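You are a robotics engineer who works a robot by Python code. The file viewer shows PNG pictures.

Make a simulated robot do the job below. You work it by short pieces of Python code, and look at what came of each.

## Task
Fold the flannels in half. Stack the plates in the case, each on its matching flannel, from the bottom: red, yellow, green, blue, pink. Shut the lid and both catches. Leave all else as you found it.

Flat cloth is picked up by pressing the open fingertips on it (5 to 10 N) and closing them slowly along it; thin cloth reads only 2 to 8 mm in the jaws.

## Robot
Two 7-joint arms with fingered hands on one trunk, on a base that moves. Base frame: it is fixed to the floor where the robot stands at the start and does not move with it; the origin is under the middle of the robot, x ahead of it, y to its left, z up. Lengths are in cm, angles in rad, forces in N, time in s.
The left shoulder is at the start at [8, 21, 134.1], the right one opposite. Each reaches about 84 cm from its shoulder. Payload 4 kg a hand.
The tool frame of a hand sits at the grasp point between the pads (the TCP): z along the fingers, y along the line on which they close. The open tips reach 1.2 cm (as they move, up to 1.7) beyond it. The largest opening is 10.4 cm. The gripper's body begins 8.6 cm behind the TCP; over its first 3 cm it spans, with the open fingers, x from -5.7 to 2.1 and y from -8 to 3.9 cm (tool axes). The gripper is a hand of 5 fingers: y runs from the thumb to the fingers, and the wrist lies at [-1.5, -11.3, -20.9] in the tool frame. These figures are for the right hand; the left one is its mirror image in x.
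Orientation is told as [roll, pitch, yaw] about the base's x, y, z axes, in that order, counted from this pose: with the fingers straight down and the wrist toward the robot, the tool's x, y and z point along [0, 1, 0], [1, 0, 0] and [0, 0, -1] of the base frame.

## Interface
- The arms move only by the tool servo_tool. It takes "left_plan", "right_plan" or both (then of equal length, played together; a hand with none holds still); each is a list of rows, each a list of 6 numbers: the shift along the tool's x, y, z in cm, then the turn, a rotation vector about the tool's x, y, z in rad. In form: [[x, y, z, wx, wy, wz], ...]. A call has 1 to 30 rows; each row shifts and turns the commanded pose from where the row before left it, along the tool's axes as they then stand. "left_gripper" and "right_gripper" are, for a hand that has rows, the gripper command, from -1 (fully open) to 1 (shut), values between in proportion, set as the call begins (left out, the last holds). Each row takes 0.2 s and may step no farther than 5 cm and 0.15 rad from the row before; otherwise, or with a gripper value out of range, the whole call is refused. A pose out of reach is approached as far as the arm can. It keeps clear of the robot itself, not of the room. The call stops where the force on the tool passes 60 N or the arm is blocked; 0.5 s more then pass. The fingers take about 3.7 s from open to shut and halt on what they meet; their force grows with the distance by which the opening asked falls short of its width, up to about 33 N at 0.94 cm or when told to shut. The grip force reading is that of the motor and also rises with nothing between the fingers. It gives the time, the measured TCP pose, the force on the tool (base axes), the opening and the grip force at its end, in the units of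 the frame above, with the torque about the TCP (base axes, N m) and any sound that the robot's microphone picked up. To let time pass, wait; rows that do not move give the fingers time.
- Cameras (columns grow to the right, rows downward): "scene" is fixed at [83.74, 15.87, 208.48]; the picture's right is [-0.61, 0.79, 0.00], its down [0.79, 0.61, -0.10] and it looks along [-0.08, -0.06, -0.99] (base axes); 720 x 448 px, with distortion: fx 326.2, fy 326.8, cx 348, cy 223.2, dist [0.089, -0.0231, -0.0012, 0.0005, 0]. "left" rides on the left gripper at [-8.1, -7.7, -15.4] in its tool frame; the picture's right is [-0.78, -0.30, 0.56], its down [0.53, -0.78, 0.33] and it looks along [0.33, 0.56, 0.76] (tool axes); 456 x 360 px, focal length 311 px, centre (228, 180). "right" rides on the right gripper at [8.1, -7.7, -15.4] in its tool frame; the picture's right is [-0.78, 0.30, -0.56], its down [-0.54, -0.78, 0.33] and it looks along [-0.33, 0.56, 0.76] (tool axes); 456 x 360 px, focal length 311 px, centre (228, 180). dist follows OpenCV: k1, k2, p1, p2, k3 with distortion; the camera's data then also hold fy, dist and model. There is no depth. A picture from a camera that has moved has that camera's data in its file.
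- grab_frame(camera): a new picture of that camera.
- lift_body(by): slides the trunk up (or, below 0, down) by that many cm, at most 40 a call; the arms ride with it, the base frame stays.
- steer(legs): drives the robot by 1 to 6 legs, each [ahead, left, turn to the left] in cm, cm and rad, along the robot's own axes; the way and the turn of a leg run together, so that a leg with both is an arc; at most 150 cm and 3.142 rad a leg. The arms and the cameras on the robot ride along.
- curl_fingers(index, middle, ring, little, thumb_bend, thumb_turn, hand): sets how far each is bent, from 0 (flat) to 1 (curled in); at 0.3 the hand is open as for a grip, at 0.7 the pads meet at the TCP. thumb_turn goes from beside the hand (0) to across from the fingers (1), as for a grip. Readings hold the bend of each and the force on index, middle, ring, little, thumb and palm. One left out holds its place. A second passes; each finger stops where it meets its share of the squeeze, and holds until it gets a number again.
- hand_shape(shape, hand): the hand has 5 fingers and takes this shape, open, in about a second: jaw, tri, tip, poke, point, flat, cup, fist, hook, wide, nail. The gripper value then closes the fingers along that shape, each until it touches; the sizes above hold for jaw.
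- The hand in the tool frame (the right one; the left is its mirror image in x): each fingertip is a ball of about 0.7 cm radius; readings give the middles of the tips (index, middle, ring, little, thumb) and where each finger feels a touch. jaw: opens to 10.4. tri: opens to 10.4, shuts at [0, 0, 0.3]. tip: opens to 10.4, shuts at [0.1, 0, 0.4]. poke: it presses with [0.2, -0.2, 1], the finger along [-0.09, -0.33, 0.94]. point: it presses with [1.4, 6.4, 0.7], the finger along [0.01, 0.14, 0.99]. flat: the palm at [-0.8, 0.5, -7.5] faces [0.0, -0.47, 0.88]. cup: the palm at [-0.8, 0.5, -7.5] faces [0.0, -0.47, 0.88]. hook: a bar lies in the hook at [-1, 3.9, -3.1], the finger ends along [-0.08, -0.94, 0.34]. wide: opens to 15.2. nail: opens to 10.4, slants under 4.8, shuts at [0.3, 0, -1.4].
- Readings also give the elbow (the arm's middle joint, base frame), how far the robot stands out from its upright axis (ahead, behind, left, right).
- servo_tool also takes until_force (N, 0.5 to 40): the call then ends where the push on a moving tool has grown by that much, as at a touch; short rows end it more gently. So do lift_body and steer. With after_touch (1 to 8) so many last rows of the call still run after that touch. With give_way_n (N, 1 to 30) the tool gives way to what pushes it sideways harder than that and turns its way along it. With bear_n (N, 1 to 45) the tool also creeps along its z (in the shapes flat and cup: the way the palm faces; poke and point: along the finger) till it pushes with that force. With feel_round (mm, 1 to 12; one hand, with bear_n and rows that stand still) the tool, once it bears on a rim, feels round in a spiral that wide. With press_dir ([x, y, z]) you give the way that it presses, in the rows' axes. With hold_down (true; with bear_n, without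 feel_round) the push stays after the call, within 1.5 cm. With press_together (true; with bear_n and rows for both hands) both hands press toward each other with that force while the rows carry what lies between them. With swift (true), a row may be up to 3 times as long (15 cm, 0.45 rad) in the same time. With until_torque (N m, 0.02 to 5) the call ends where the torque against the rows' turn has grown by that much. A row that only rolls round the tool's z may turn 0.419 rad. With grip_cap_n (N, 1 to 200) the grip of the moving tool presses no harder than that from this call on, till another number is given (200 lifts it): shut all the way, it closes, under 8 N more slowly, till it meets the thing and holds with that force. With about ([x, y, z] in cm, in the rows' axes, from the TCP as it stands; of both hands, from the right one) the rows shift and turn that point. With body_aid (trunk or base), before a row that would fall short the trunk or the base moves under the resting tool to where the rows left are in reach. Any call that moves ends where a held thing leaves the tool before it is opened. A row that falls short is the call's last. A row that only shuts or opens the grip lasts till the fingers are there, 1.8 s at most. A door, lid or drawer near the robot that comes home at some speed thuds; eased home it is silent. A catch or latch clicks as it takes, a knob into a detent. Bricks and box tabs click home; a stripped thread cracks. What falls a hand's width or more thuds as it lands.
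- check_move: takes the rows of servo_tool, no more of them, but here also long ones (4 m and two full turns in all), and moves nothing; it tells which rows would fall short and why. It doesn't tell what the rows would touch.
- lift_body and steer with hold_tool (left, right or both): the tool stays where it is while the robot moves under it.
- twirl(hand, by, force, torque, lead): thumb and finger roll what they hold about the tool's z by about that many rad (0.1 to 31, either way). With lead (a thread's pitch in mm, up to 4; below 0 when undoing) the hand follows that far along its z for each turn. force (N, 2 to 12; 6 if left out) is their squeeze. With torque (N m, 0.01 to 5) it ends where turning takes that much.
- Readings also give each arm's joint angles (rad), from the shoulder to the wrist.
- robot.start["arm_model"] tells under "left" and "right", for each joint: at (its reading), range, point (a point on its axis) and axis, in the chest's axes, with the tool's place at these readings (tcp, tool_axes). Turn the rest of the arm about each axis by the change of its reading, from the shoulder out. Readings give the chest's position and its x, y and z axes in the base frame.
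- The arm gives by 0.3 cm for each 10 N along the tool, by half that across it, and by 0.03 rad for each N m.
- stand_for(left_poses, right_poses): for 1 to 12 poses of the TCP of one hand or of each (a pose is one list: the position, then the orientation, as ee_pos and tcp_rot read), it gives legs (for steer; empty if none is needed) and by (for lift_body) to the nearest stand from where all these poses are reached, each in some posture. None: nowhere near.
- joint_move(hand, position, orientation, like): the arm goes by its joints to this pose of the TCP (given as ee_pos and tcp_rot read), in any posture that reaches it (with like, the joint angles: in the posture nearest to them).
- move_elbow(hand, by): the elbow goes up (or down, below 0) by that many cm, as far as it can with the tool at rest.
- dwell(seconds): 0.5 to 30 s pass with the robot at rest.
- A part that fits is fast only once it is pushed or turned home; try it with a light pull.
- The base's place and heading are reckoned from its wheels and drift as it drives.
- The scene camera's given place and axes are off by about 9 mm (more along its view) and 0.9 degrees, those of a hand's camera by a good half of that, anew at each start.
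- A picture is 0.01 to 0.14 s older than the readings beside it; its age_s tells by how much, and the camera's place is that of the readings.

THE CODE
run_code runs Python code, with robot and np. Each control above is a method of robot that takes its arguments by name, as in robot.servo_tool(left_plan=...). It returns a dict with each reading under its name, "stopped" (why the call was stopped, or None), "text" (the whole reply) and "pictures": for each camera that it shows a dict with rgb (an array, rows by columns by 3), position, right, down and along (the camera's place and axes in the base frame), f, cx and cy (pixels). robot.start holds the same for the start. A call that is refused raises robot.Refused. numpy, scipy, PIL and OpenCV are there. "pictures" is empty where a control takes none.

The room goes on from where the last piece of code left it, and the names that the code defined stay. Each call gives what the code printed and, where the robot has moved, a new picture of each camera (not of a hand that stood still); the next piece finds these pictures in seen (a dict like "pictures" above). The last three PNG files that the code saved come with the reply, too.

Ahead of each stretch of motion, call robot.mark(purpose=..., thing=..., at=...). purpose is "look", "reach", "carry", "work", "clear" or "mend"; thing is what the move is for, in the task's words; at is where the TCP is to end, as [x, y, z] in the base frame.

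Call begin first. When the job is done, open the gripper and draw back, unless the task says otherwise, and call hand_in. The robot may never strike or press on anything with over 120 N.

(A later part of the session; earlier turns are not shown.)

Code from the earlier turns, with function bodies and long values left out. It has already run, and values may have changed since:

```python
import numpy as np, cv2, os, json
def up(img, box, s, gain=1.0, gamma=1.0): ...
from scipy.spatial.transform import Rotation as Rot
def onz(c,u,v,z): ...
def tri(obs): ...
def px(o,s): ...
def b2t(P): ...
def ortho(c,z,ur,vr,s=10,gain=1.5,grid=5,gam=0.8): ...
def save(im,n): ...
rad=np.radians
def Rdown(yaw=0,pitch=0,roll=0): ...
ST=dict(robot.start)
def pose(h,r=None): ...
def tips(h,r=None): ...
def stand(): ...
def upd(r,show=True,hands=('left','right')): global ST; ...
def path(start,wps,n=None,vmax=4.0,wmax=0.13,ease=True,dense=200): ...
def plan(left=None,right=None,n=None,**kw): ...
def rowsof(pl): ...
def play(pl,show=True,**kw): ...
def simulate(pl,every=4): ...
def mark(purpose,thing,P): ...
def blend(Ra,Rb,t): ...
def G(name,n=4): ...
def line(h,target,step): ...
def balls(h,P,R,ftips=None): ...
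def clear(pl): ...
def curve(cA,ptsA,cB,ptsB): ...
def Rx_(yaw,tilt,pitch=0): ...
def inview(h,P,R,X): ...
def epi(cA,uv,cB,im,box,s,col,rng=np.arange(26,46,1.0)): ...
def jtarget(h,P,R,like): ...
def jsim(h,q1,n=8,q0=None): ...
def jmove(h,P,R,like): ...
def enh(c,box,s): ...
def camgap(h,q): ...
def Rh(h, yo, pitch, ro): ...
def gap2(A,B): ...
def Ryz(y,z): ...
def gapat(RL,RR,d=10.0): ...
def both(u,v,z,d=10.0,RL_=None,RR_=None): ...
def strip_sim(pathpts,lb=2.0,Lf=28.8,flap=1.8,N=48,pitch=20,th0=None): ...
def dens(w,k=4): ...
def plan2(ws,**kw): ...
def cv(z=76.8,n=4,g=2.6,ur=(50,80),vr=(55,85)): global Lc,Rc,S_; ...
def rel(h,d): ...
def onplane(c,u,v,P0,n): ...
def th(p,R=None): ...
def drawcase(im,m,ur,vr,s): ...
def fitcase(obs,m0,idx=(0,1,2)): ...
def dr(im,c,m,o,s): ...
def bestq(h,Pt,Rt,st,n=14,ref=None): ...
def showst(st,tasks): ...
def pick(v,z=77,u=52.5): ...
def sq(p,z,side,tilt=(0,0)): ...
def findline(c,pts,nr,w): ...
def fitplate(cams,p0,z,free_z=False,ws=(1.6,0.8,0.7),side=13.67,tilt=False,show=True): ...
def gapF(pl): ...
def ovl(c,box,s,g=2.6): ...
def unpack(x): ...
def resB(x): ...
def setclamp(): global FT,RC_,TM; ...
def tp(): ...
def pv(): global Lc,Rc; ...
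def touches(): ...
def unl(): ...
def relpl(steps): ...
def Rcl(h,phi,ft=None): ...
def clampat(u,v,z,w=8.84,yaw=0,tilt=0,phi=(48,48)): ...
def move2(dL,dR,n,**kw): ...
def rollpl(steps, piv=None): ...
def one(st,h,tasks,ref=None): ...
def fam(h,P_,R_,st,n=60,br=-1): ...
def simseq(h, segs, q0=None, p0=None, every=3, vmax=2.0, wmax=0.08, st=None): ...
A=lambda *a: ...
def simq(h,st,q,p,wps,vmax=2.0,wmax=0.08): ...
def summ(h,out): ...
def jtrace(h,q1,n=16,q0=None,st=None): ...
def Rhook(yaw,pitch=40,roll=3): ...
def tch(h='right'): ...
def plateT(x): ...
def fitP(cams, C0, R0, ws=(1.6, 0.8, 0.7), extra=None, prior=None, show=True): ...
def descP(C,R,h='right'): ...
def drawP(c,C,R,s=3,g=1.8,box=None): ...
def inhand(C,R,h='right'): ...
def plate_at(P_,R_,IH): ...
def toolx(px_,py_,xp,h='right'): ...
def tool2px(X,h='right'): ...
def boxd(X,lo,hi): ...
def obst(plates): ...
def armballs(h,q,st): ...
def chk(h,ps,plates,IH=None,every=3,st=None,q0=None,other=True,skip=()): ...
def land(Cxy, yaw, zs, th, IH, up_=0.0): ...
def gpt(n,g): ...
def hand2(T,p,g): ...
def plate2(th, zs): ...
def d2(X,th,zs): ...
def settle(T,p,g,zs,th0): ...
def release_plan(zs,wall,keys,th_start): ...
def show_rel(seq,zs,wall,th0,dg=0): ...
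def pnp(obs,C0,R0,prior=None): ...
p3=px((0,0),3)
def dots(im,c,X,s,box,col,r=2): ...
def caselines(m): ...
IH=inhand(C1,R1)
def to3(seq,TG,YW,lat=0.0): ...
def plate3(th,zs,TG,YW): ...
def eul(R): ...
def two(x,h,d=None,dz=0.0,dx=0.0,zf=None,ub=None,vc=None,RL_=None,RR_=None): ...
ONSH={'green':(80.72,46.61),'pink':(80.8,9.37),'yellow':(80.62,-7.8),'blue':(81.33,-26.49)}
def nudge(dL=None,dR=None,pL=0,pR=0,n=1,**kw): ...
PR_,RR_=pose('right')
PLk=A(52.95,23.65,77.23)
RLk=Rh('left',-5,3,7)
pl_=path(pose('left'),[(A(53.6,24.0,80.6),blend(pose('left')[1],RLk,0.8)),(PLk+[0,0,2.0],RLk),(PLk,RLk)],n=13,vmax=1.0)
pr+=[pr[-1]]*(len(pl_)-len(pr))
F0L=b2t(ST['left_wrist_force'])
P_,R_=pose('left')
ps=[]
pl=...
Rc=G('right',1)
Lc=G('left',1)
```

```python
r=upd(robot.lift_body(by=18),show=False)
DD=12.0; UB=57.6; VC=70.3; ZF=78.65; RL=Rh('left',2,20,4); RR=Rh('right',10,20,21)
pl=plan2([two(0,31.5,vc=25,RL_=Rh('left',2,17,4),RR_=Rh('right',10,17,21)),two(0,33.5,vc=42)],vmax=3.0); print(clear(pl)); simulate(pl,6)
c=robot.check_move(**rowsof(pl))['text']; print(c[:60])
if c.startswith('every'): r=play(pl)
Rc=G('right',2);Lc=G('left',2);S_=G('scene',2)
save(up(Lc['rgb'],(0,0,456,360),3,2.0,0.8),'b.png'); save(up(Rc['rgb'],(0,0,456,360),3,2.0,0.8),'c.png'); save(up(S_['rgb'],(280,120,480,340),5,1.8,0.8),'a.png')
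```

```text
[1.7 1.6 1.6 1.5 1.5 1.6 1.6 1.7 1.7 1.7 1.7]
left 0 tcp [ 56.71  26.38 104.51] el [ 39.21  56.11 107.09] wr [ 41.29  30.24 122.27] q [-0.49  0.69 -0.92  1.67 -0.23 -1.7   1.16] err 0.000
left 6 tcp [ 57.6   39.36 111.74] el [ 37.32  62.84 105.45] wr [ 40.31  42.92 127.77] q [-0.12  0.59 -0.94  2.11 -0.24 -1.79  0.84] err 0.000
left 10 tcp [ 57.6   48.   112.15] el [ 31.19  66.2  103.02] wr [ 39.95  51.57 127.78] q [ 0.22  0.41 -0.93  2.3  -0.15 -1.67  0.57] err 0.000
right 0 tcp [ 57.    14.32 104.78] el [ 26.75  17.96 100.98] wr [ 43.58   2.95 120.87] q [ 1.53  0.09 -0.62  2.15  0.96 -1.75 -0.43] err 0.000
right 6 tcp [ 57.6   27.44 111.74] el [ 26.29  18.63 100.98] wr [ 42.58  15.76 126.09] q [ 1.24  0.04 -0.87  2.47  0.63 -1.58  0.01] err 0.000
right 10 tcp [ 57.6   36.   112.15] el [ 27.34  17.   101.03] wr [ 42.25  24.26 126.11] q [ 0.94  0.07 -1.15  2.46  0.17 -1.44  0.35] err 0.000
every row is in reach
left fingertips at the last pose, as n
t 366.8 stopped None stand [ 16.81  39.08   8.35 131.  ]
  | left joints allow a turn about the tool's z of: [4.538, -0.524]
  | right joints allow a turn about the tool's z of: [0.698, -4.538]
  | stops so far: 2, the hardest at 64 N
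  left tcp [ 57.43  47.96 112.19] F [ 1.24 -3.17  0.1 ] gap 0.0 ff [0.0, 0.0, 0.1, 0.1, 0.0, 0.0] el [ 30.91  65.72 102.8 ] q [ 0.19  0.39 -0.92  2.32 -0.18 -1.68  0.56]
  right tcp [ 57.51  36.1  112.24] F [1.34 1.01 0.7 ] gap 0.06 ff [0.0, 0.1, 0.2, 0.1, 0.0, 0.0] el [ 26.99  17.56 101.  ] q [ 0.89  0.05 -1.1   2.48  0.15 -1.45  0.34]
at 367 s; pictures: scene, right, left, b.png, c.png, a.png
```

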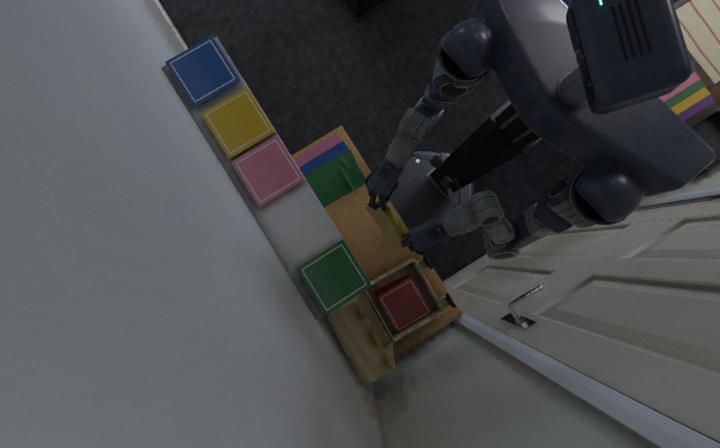

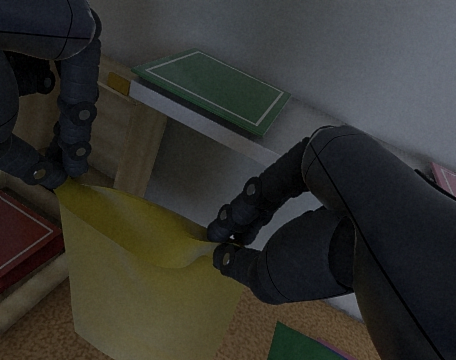

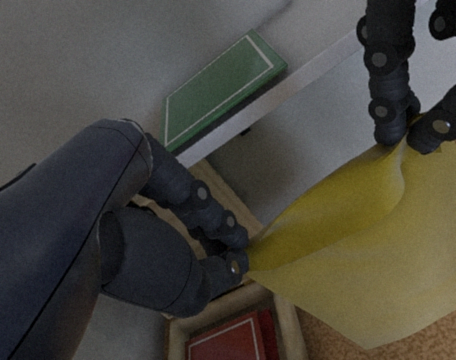

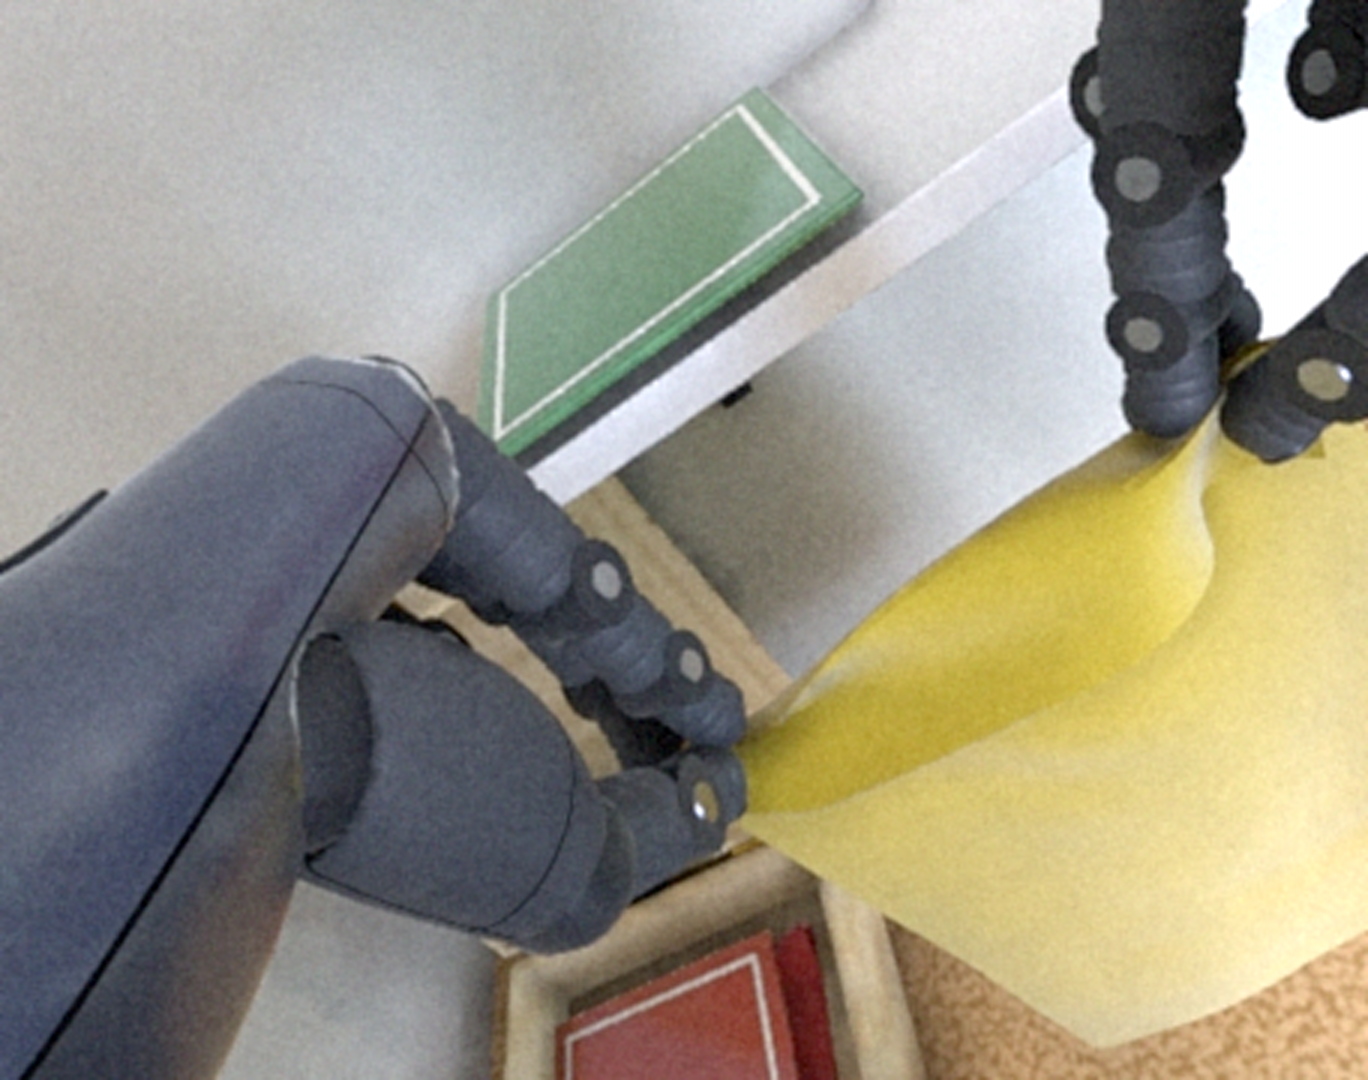

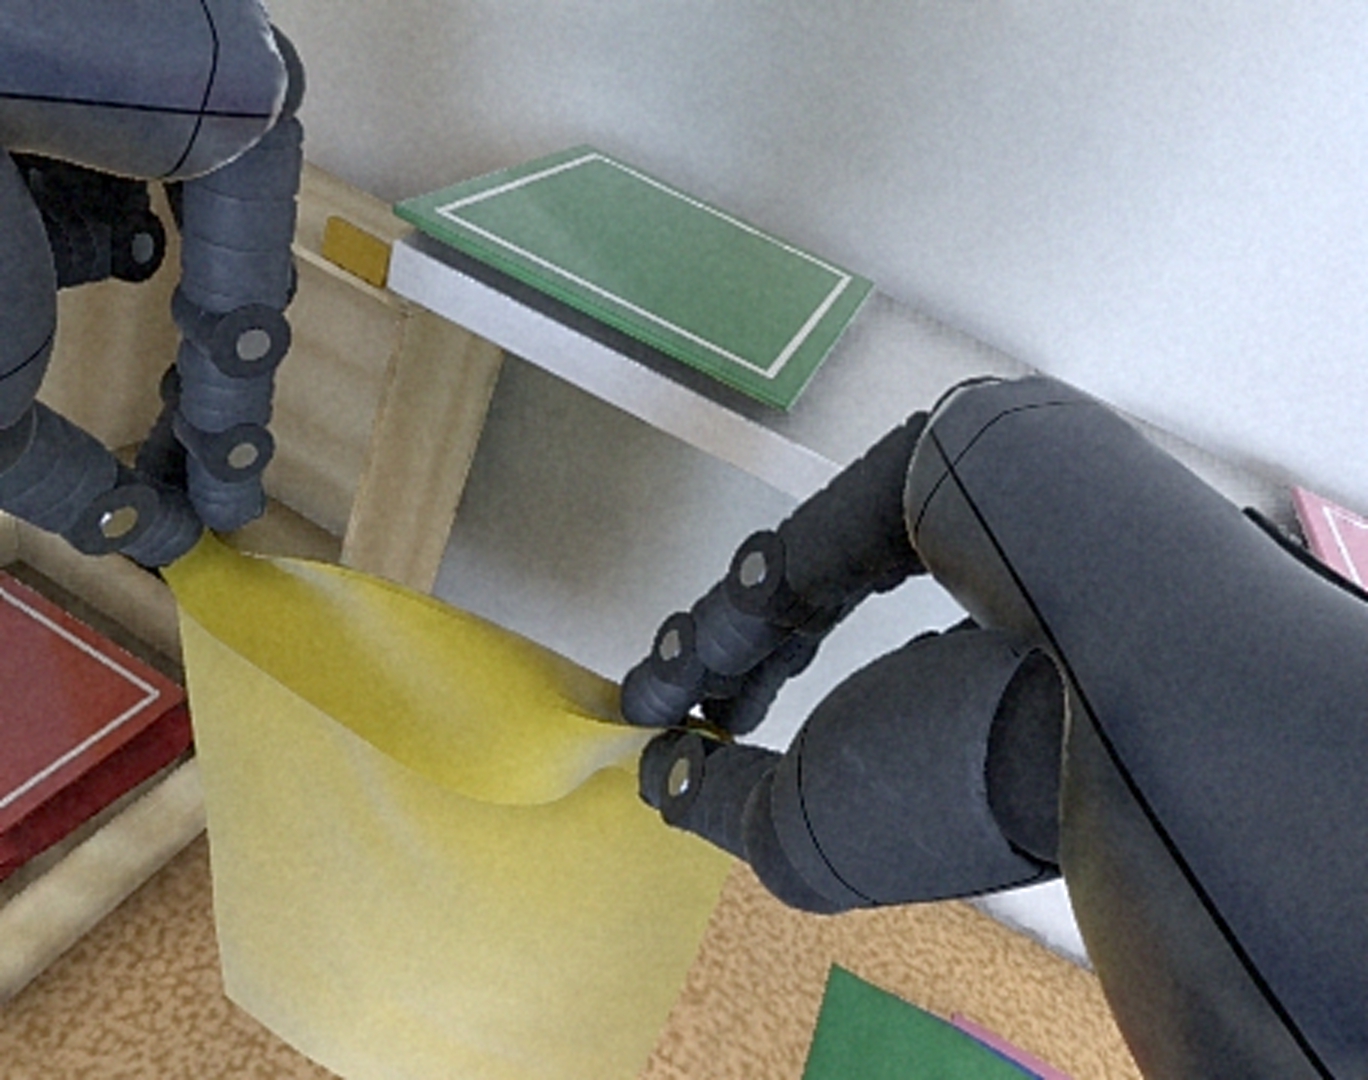

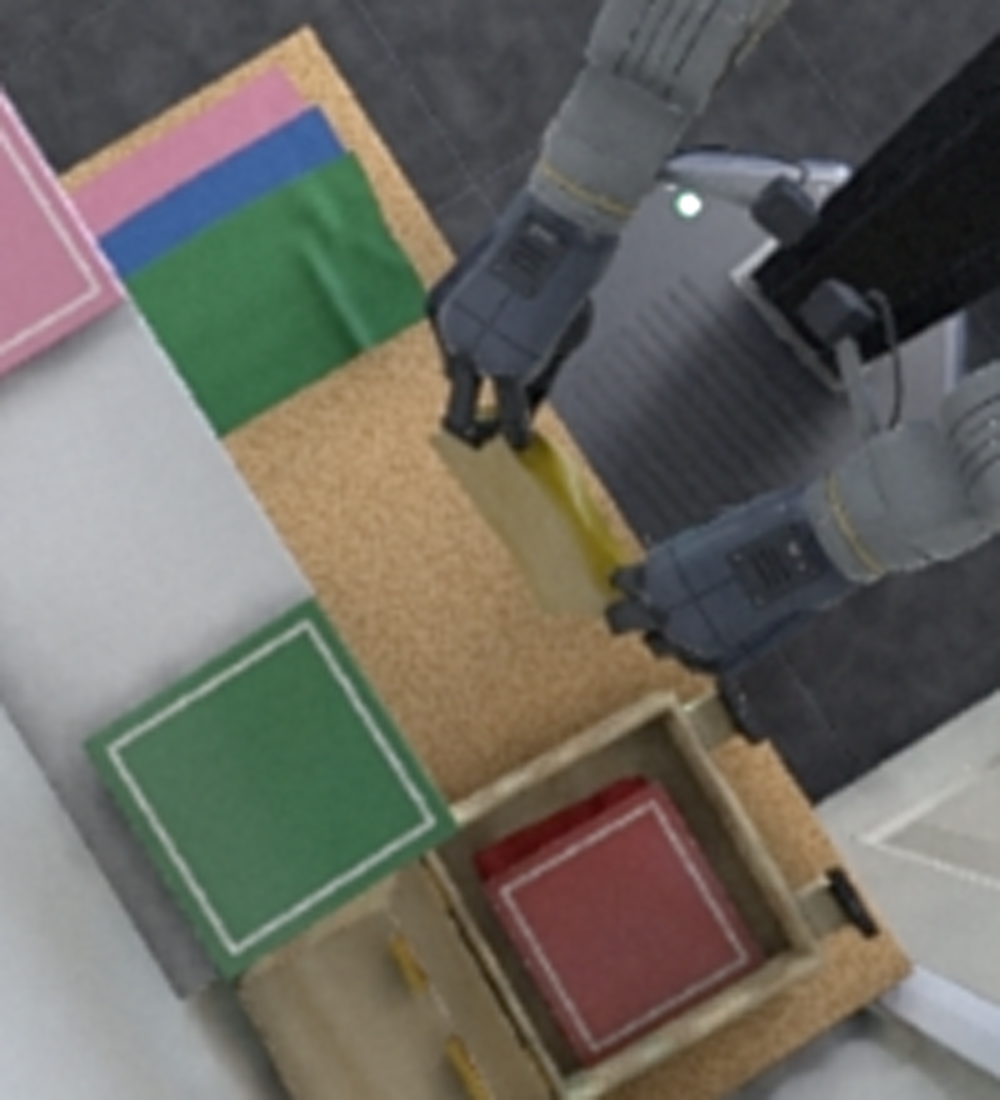

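```python
p5=px((280,120),5)
P_,e=tri([(Lc,*p3(1103,1048)),(Rc,*p3(226,995)),(S_,*p5(545,612))]); BL=b2t(P_); print('bottom left',BL,e)
P_,e=tri([(Lc,*p3(1103,1048)),(Rc,*p3(226,995))]); print('bottom left (hands)',b2t(P_),e)
for z in (84,85,86,87,88): print(z,'bottom right by scene',b2t(onz(S_,*p5(432,438),z)),'left',b2t(onz(S_,*p5(545,612),z)), 'edge R',b2t(onz(Rc,*p3(345,1079),z)),'edge L',b2t(onz(Lc,*p3(1366,938),z)))
print(tips('left')[[0,1,4]],tips('right')[[0,1,4]])
P_,e=tri([(Lc,*p3(1195,615)),(Rc,*p3(530,803))]); print('flap',b2t(P_),e)
P_,e=tri([(Lc,*p3(742,818)),(Rc,*p3(177,600))]); print('flap left',b2t(P_),e)
save(np.hstack([up(Lc['rgb'],(200,200,320,320),7,2.2,0.8),up(Rc['rgb'],(0,130,120,250),7,2.2,0.8)]),'a.png')
```

```text
bottom left [58.34 47.46 85.39] [array([-2.4,  1.4]), array([-1.2,  0.1]), array([-0.9, -0.7])]
bottom left (hands) [57.77 46.88 87.11] [array([-0.1, -0.2]), array([-0.1,  0.2])]
84 bottom right by scene [58.14 32.03 84.  ] left [58.04 47.93 84.  ] edge R [58.62 41.73 84.  ] edge L [58.85 37.29 84.  ]
85 bottom right by scene [58.26 32.12 85.  ] left [58.16 47.89 85.  ] edge R [58.27 41.6  85.  ] edge L [58.49 37.38 85.  ]
86 bottom right by scene [58.39 32.2  86.  ] left [58.29 47.84 86.  ] edge R [57.91 41.46 86.  ] edge L [58.12 37.47 86.  ]
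87 bottom right by scene [58.52 32.29 87.  ] left [58.42 47.8  87.  ] edge R [57.56 41.33 87.  ] edge L [57.76 37.56 87.  ]
88 bottom right by scene [58.64 32.37 88.  ] left [58.55 47.76 88.  ] edge R [57.21 41.19 88.  ] edge L [57.4  37.65 88.  ]
[[ 57.04  47.17 111.85]
 [ 57.23  48.78 111.75]
 [ 55.99  47.86 111.53]] [[ 57.66  37.11 112.27]
 [ 58.89  35.6  112.01]
 [ 56.81  36.06 111.64]]
flap [ 56.11  38.43 108.7 ] [array([-2.1, -2.7]), array([-1.3,  2.6])]
flap left [ 57.41  48.88 107.58] [array([2.3, 2.5]), array([ 1.1, -3. ])]
at 367 s; pictures: a.png
```

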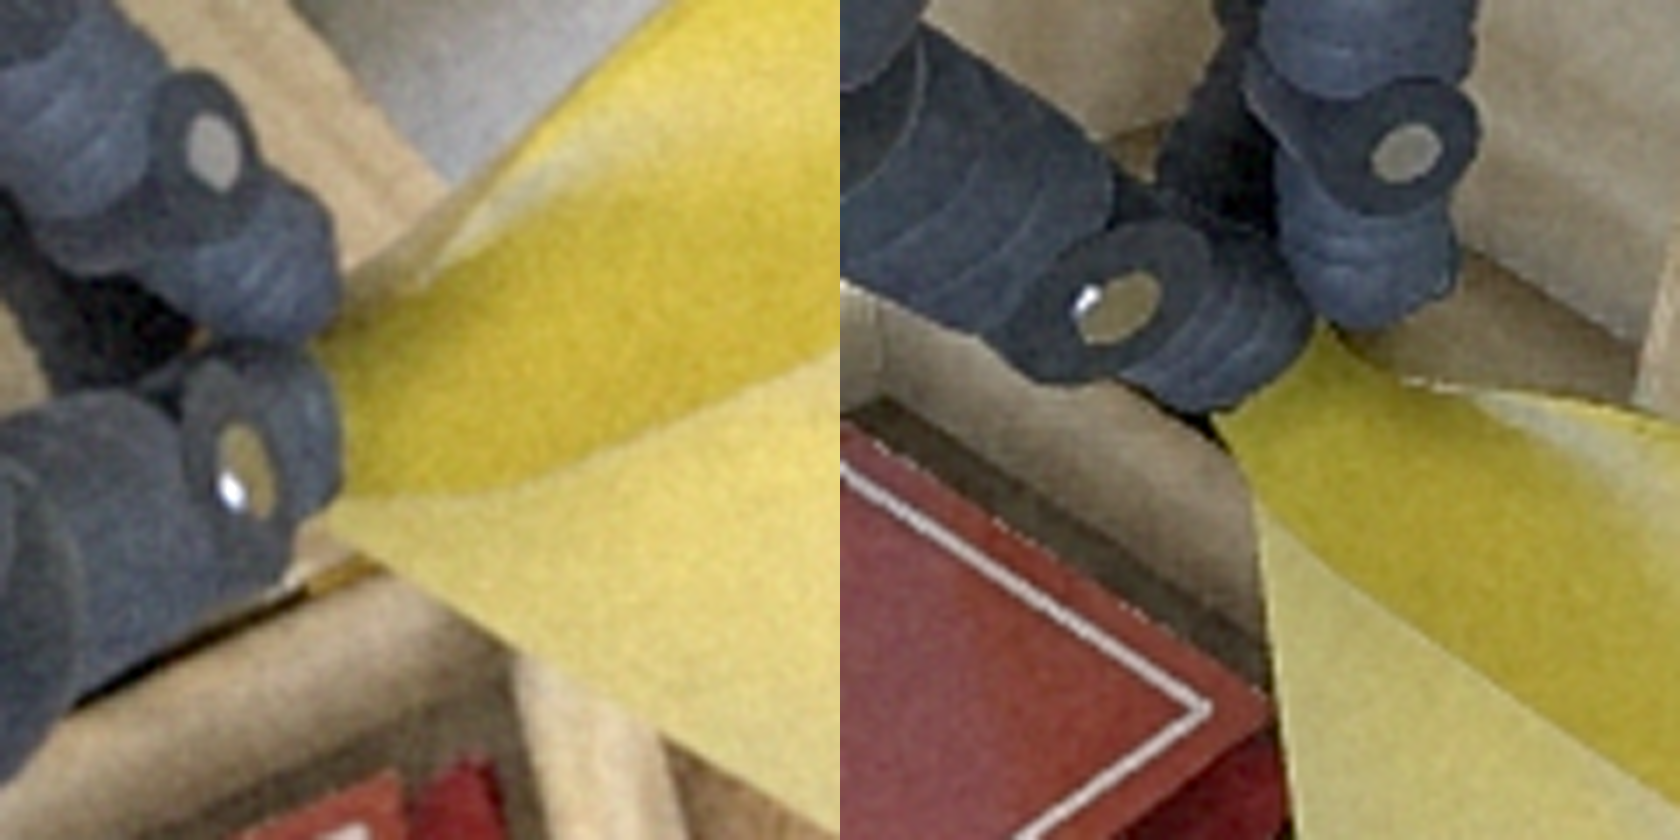

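```python
DD=12.0; UB=57.6; VC=72.2; ZF=78.65; RL=Rh('left',0,20,1); RR=Rh('right',12,20,23); LE=26.7
RL0=Rh('left',0,-8,1); RR0=Rh('right',12,-8,23); print(gapat(RL,RR,12),gapat(RL0,RR0,12))
def twop(x,h,p,dz=0,**kw): return two(x,h,dz=dz,RL_=Rh('left',0,p,1),RR_=Rh('right',12,p,23),**kw)
lay=[twop(-0.3,33,20,vc=62),twop(-0.6,29.5,20),twop(0.2,LE+0.1,20),twop(4.5,LE-3,20),twop(9,LE-6.5,20),twop(12,LE-9.5,18),twop(10.5,12,10),twop(6,7,0),twop(3,4,-6),twop(4.2,1.5,-8)]
st0=stand()
for zt in (131,125):
    st=(*st0[:3],zt); out={}
    for i,h in enumerate(('left','right')):
        p=pose(h); p=(p[0]+[0,0,zt-131],p[1]); o=simq(h,st,np.array(ST[h+'_joint angles']),p,[w[i] for w in lay[(0 if zt==131 else 2):]]); out[h]=o; print(zt,h,summ(h,o))
    q=out['right'][-1][0]; p=lay[-1][1]; v=-7.8
    segs={'tohook':[(p[0]+[-1,-2,12],p[1]),(A(60,40,112),Rdown(5,30)),(A(68,10,121),Rhook(0)),(A(84,v,118),Rhook(0)),(A(87.5,v,111),Rhook(0)),(A(82.5,v,111),Rhook(0))],
          'topinch':[(A(82,v,115.5),Rhook(0)),(A(76,v,119),Rdown(0,47)),(A(67.5,v,119),Rdown(0,62)),(A(64.8,v,115),Rdown(0,78)),(A(65.6,v,112.2),Rdown(0,86)),(A(69.8,v,112),Rdown(0,88))],
          'lift':[(A(70,v,118.5),Rdown(0,85)),(A(69,v+1,122),Rdown(2,73)),(A(64,v+8,124.5),Rdown(15,58)),(A(59,20,123),Rdown(50,52)),(A(58.8,45,119),Rdown(75,53)),(A(60.3,59,113),Rdown(85,52))]}
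    for n,w in segs.items():
        o=simq('right',st,q,p,w); q=o[-1][0]; p=w[-1]; print('  ',n,summ('right',o))
    st2=(*st0[:3],113); p=(p[0]+[0,0,113-zt],p[1]); w=[land((65.5,69.5),87,79,41,IH,4.5),land((65.5,70),87,79,32,IH,0),(A(65.4,66.7,83),Rdown(87,24)),(A(65.4,66,81),Rdown(87,11))]
    o=simq('right',st2,q,p,w); print('   place',summ('right',o))
```

```text
1.6301152971625008 0.004049542535785378
131 left err 0.00 dq 0.10 mg 0.19 j6 -1.6..-1.0 j5 -0.1..0.7 elz 101..103 end q[ 0.8  0.3 -0.6  1.2  0.4 -1.1 -0.5] el[ 26  69 102]
131 right err 0.00 dq 0.12 mg 0.13 j6 -1.5..-0.7 j5 -0.2..0.3 elz 101..109 end q[-0.4  0.7 -1.   0.7  0.3 -0.7  1.3] el[ 45  28 108]
   tohook err 0.00 dq 0.11 mg 0.04 j6 -1.8..-0.4 j5 -0.4..1.6 elz 108..121 end q[ 1.5  1.1 -1.3  1.3  1.5 -0.4 -0.5] el[ 31  -6 116]
   topinch err 0.01 dq 0.18 mg 0.00 j6 -1.1..-0.4 j5 1.5..2.6 elz 101..119 end q[ 1.6  0.3 -0.7  1.2  2.6 -1.  -2.2] el[ 27  12 102]
   lift err 0.00 dq 0.21 mg 0.00 j6 -1.3..-0.6 j5 1.6..2.5 elz 102..107 end q[ 0.5  0.6 -1.1  1.6  1.7 -0.6 -1. ] el[ 43  12 107]
   place err 0.00 dq 0.18 mg 0.46 j6 -0.9..-0.6 j5 1.6..2.4 elz 88..101 end q[-0.1  1.2 -1.3  0.9  1.6 -0.8 -0.6] el[ 55  23 101]
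125 left err 0.00 dq 0.09 mg 0.19 j6 -1.6..-1.1 j5 -0.1..0.7 elz 96..97 end q[ 0.8  0.4 -0.6  1.4  0.4 -1.2 -0.4] el[26 69 96]
125 right err 0.00 dq 0.13 mg 0.13 j6 -1.5..-0.9 j5 -0.1..0.3 elz 95..104 end q[-0.3  0.7 -1.   0.9  0.3 -0.9  1.3] el[ 45  27 102]
   tohook err 0.02 dq 0.09 mg 0.00 j6 -2.0..-0.8 j5 -0.3..1.0 elz 102..107 end q[ 1.1  0.8 -0.4  1.3  1.  -0.9 -0.5] el[ 38   2 103]
   topinch err 0.00 dq 0.19 mg 0.44 j6 -1.0..-0.9 j5 1.0..2.3 elz 95..105 end q[ 1.2  0.3 -0.2  1.4  2.3 -1.  -1.9] el[30 14 96]
   lift err 0.00 dq 0.22 mg 0.29 j6 -1.4..-0.7 j5 1.5..2.2 elz 96..102 end q[ 0.4  0.7 -1.   1.7  1.6 -0.7 -0.8] el[ 46  14 102]
   place err 0.00 dq 0.15 mg 0.52 j6 -1.0..-0.6 j5 1.4..2.3 elz 88..98 end q[-0.1  1.1 -1.2  0.9  1.4 -0.8 -0.6] el[53 24 98]
at 367 s; pictures: none, as the robot has not moved
```

```python
def twop(x,h,p,dz=-0.4,**kw): return two(x,h,dz=dz,RL_=Rh('left',0,p,1),RR_=Rh('right',12,p,23+max(0,20-p)*0.2),**kw)
print([round(gapat(twop(0,0,p)[0][1],twop(0,0,p)[1][1],12),1) for p in (20,10,0,-8)])
pl=plan2([twop(-0.5,33.4,20)],vmax=3.0); print(clear(pl))
chk('left',pl['left'],ONSH,None,every=30,other=False); chk('right',pl['right'],ONSH,None,every=30,other=False)
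mark('carry','yellow flannel',A(57.1,72.2,106))
r=play(pl,show=False)
if not r['stopped']: r=upd(robot.lift_body(by=-5.8))
Rc=G('right',2);Lc=G('left',2);S_=G('scene',2)
save(up(Lc['rgb'],(0,0,456,360),3,2.4,0.8),'b.png'); save(up(Rc['rgb'],(0,0,456,360),3,2.4,0.8),'c.png'); save(up(S_['rgb'],(340,230,490,370),7,2.2,0.8),'a.png')
```

```text
[np.float64(1.6), np.float64(1.7), np.float64(1.7), np.float64(1.7)]
[1.5 1.5 1.5 1.5 1.5 1.5 1.5 1.5 1.5 1.5 1.5 1.5 1.5]
 0 [ 57.4  48.9 112.2] q [ 0.2  0.4 -0.9  2.3 -0.2 -1.7  0.5] dq0.03  hand 13.9 green#6 
12 [ 57.1  78.2 112.3] q [ 1.   0.4 -0.4  2.1  0.8 -1.6 -0.3] dq0.02  hand 3.6 side#2 
 0 [ 57.5  37.  112.2] q [ 0.9  0.1 -1.1  2.5  0.1 -1.4  0.4] dq0.05  hand 12.6 shelf#8 
12 [ 57.1  66.2 111.8] q [-0.3  0.8 -1.   1.7 -0.1 -1.5  1.4] dq0.03  hand 14.4 green#6 
t 372.1 stopped None stand [ 16.81  39.08   8.35 125.15]
  | stops so far: 2, the hardest at 64 N
  left tcp [ 57.05  78.22 106.44] F [ 1.36 -1.42  0.8 ] gap 0.0 ff [0.0, 0.0, 0.0, 0.1, 0.1, 0.0] el [25.1  71.03 97.1 ] q [ 1.04  0.43 -0.4   2.12  0.77 -1.59 -0.33]
  right tcp [ 57.06  66.26 106.13] F [ 1.82  0.86 -0.5 ] gap 0.06 ff [0.0, 0.0, 0.0, 0.0, 0.0, 0.0] el [ 47.91  27.87 104.5 ] q [-0.34  0.85 -1.    1.68 -0.13 -1.49  1.38]
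at 372 s; pictures: scene, right, left, b.png, c.png, a.png
```

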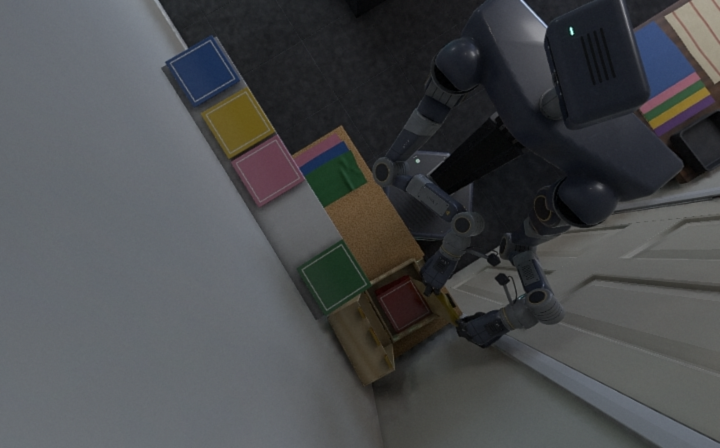

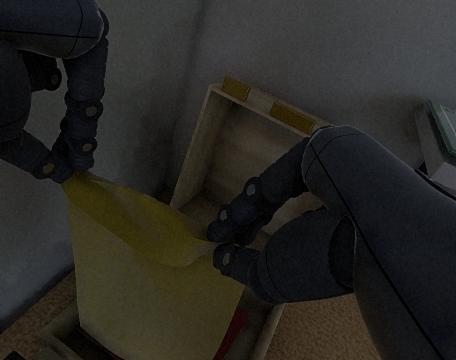

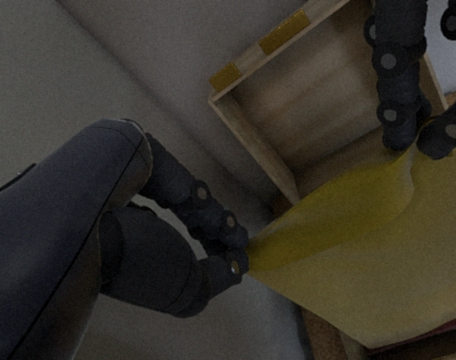

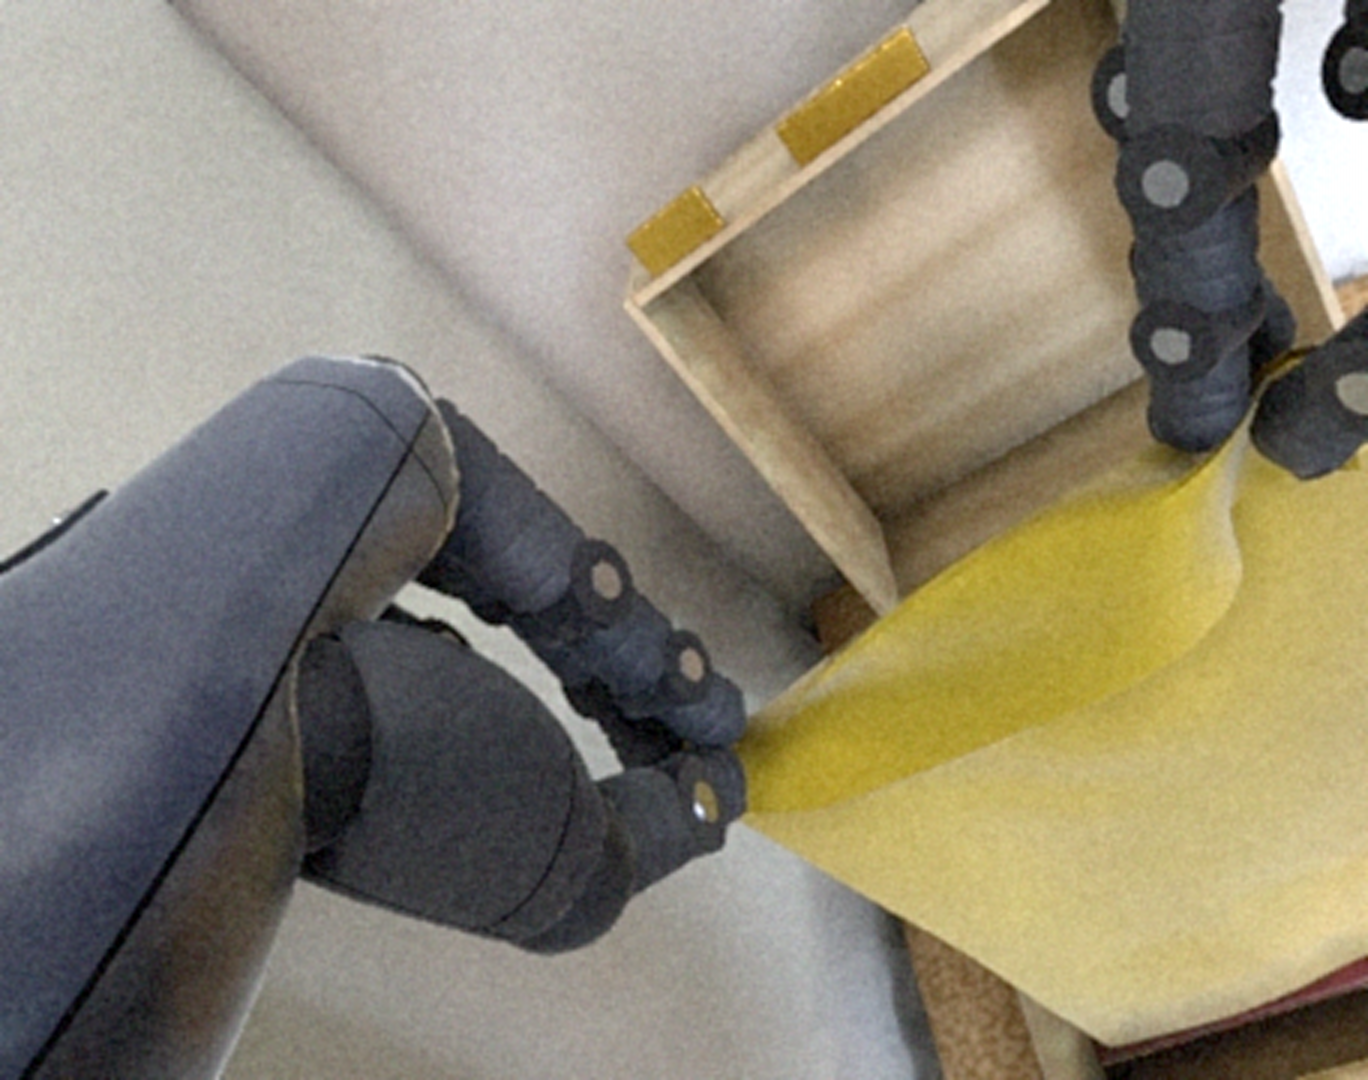

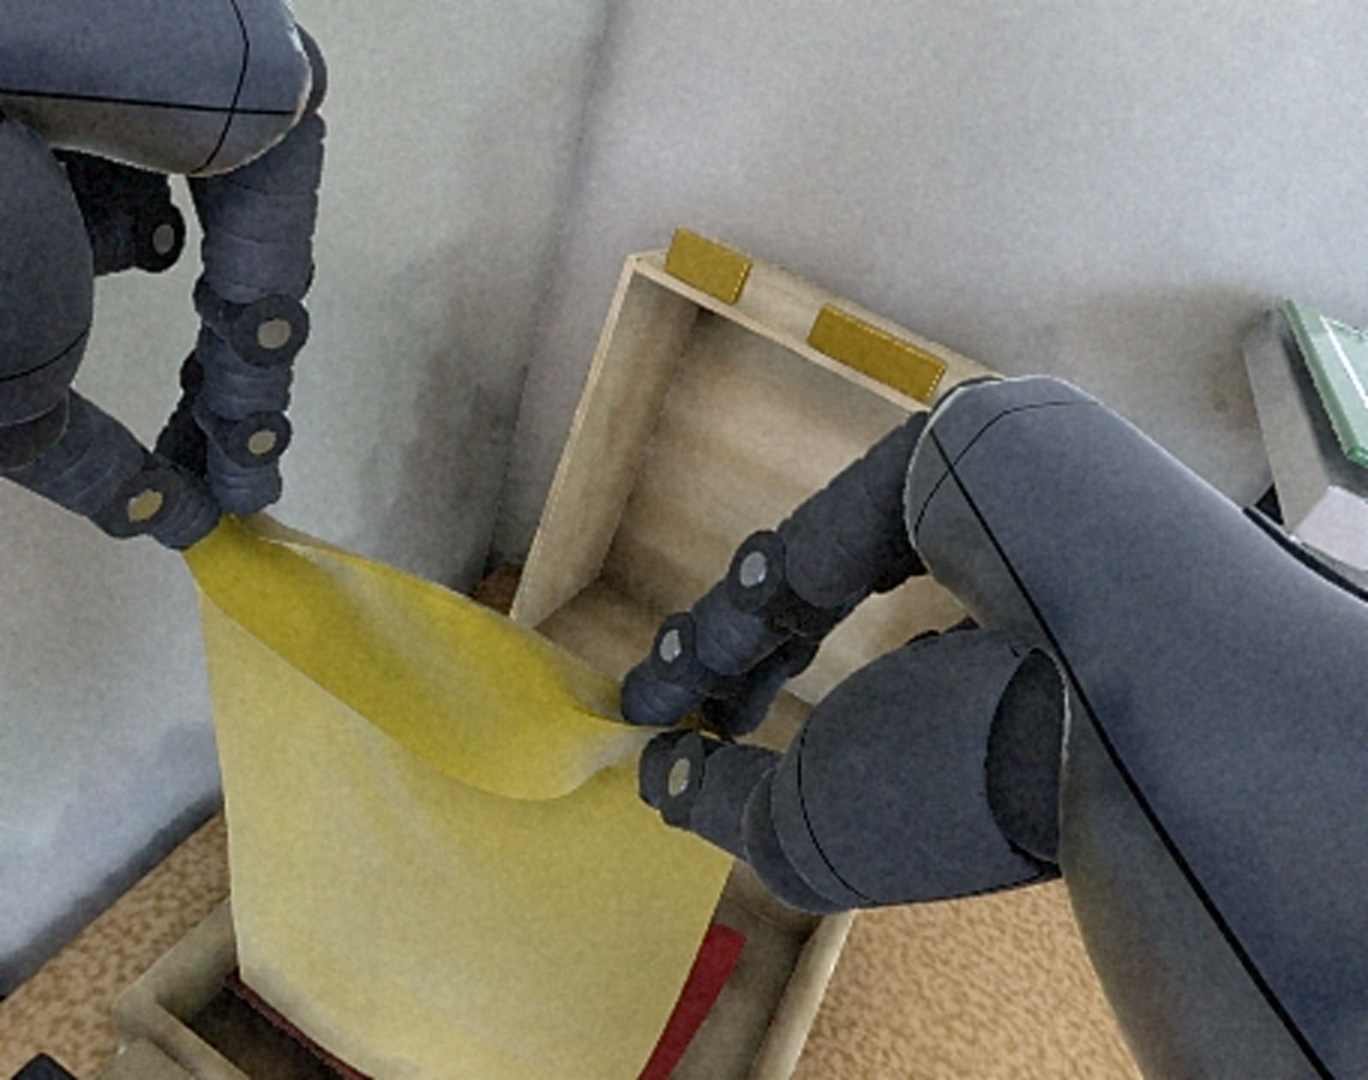

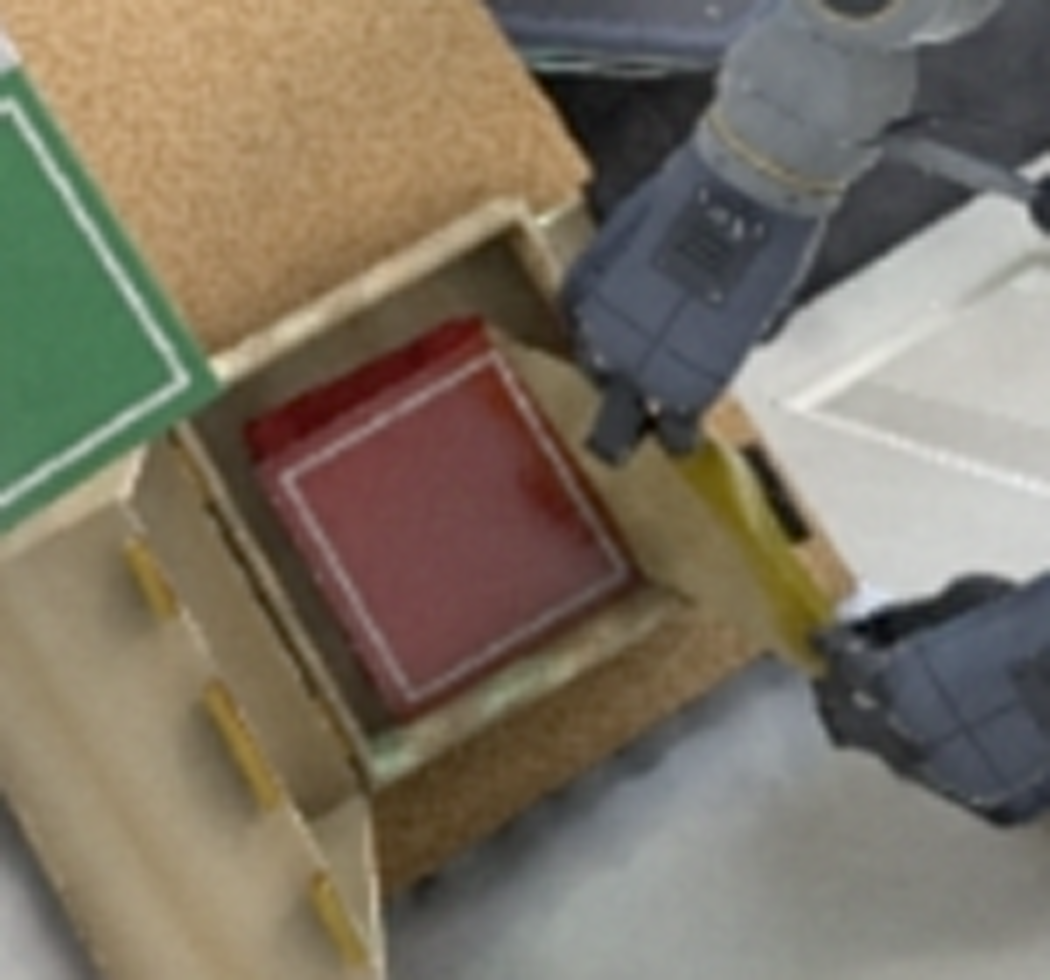

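```python
pl=plan2([twop(-0.3,26.7,20),twop(1.0,25.6,20),twop(4.0,23.6,20),twop(8.5,20.1,20),twop(11.5,17.0,18)],vmax=1.6); print(len(pl['left']),clear(pl).min())
mark('work','yellow flannel',A(61.8,72.2,80.2))
r=play(pl)
def cv(z=76.8,n=2,g=2.6,ur=(50,80),vr=(55,85)):
    global Lc,Rc,S_
    Rc=G('right',n);Lc=G('left',n);S_=G('scene',n)
    save(np.hstack([ortho(c,z,ur,vr,19,g) for c in (Lc,S_,Rc)]),'a.png')
    save(np.hstack([up(Lc['rgb'],(0,0,456,360),2,g,0.75),up(Rc['rgb'],(0,0,456,360),2,g,0.75)]),'b.png')
cv(78.8)
```

```text
13 1.5
t 375.4 stopped None stand [ 16.81  39.08   8.35 125.19]
  | left joints allow a turn about the tool's z of: [2.967, -2.618]
  | right joints allow a turn about the tool's z of: [1.92, -0.873]
  | stops so far: 2, the hardest at 64 N
  left tcp [69.14 78.02 95.83] F [-0.23 -2.31  0.9 ] gap 0.0 ff [0.0, 0.1, 0.0, 0.1, 0.1, 0.0] el [27.37 70.38 97.2 ] q [ 0.81  0.43 -0.5   1.66  0.6  -1.13 -0.39]
  right tcp [69.11 66.11 95.32] F [0.61 0.96 0.3 ] gap 0.06 ff [0.0, 0.0, 0.0, 0.0, 0.0, 0.1] el [ 47.67  24.48 103.2 ] q [-0.2   0.79 -1.    1.27 -0.11 -0.97  1.35]
at 376 s; pictures: scene, right, left, a.png, b.png
```

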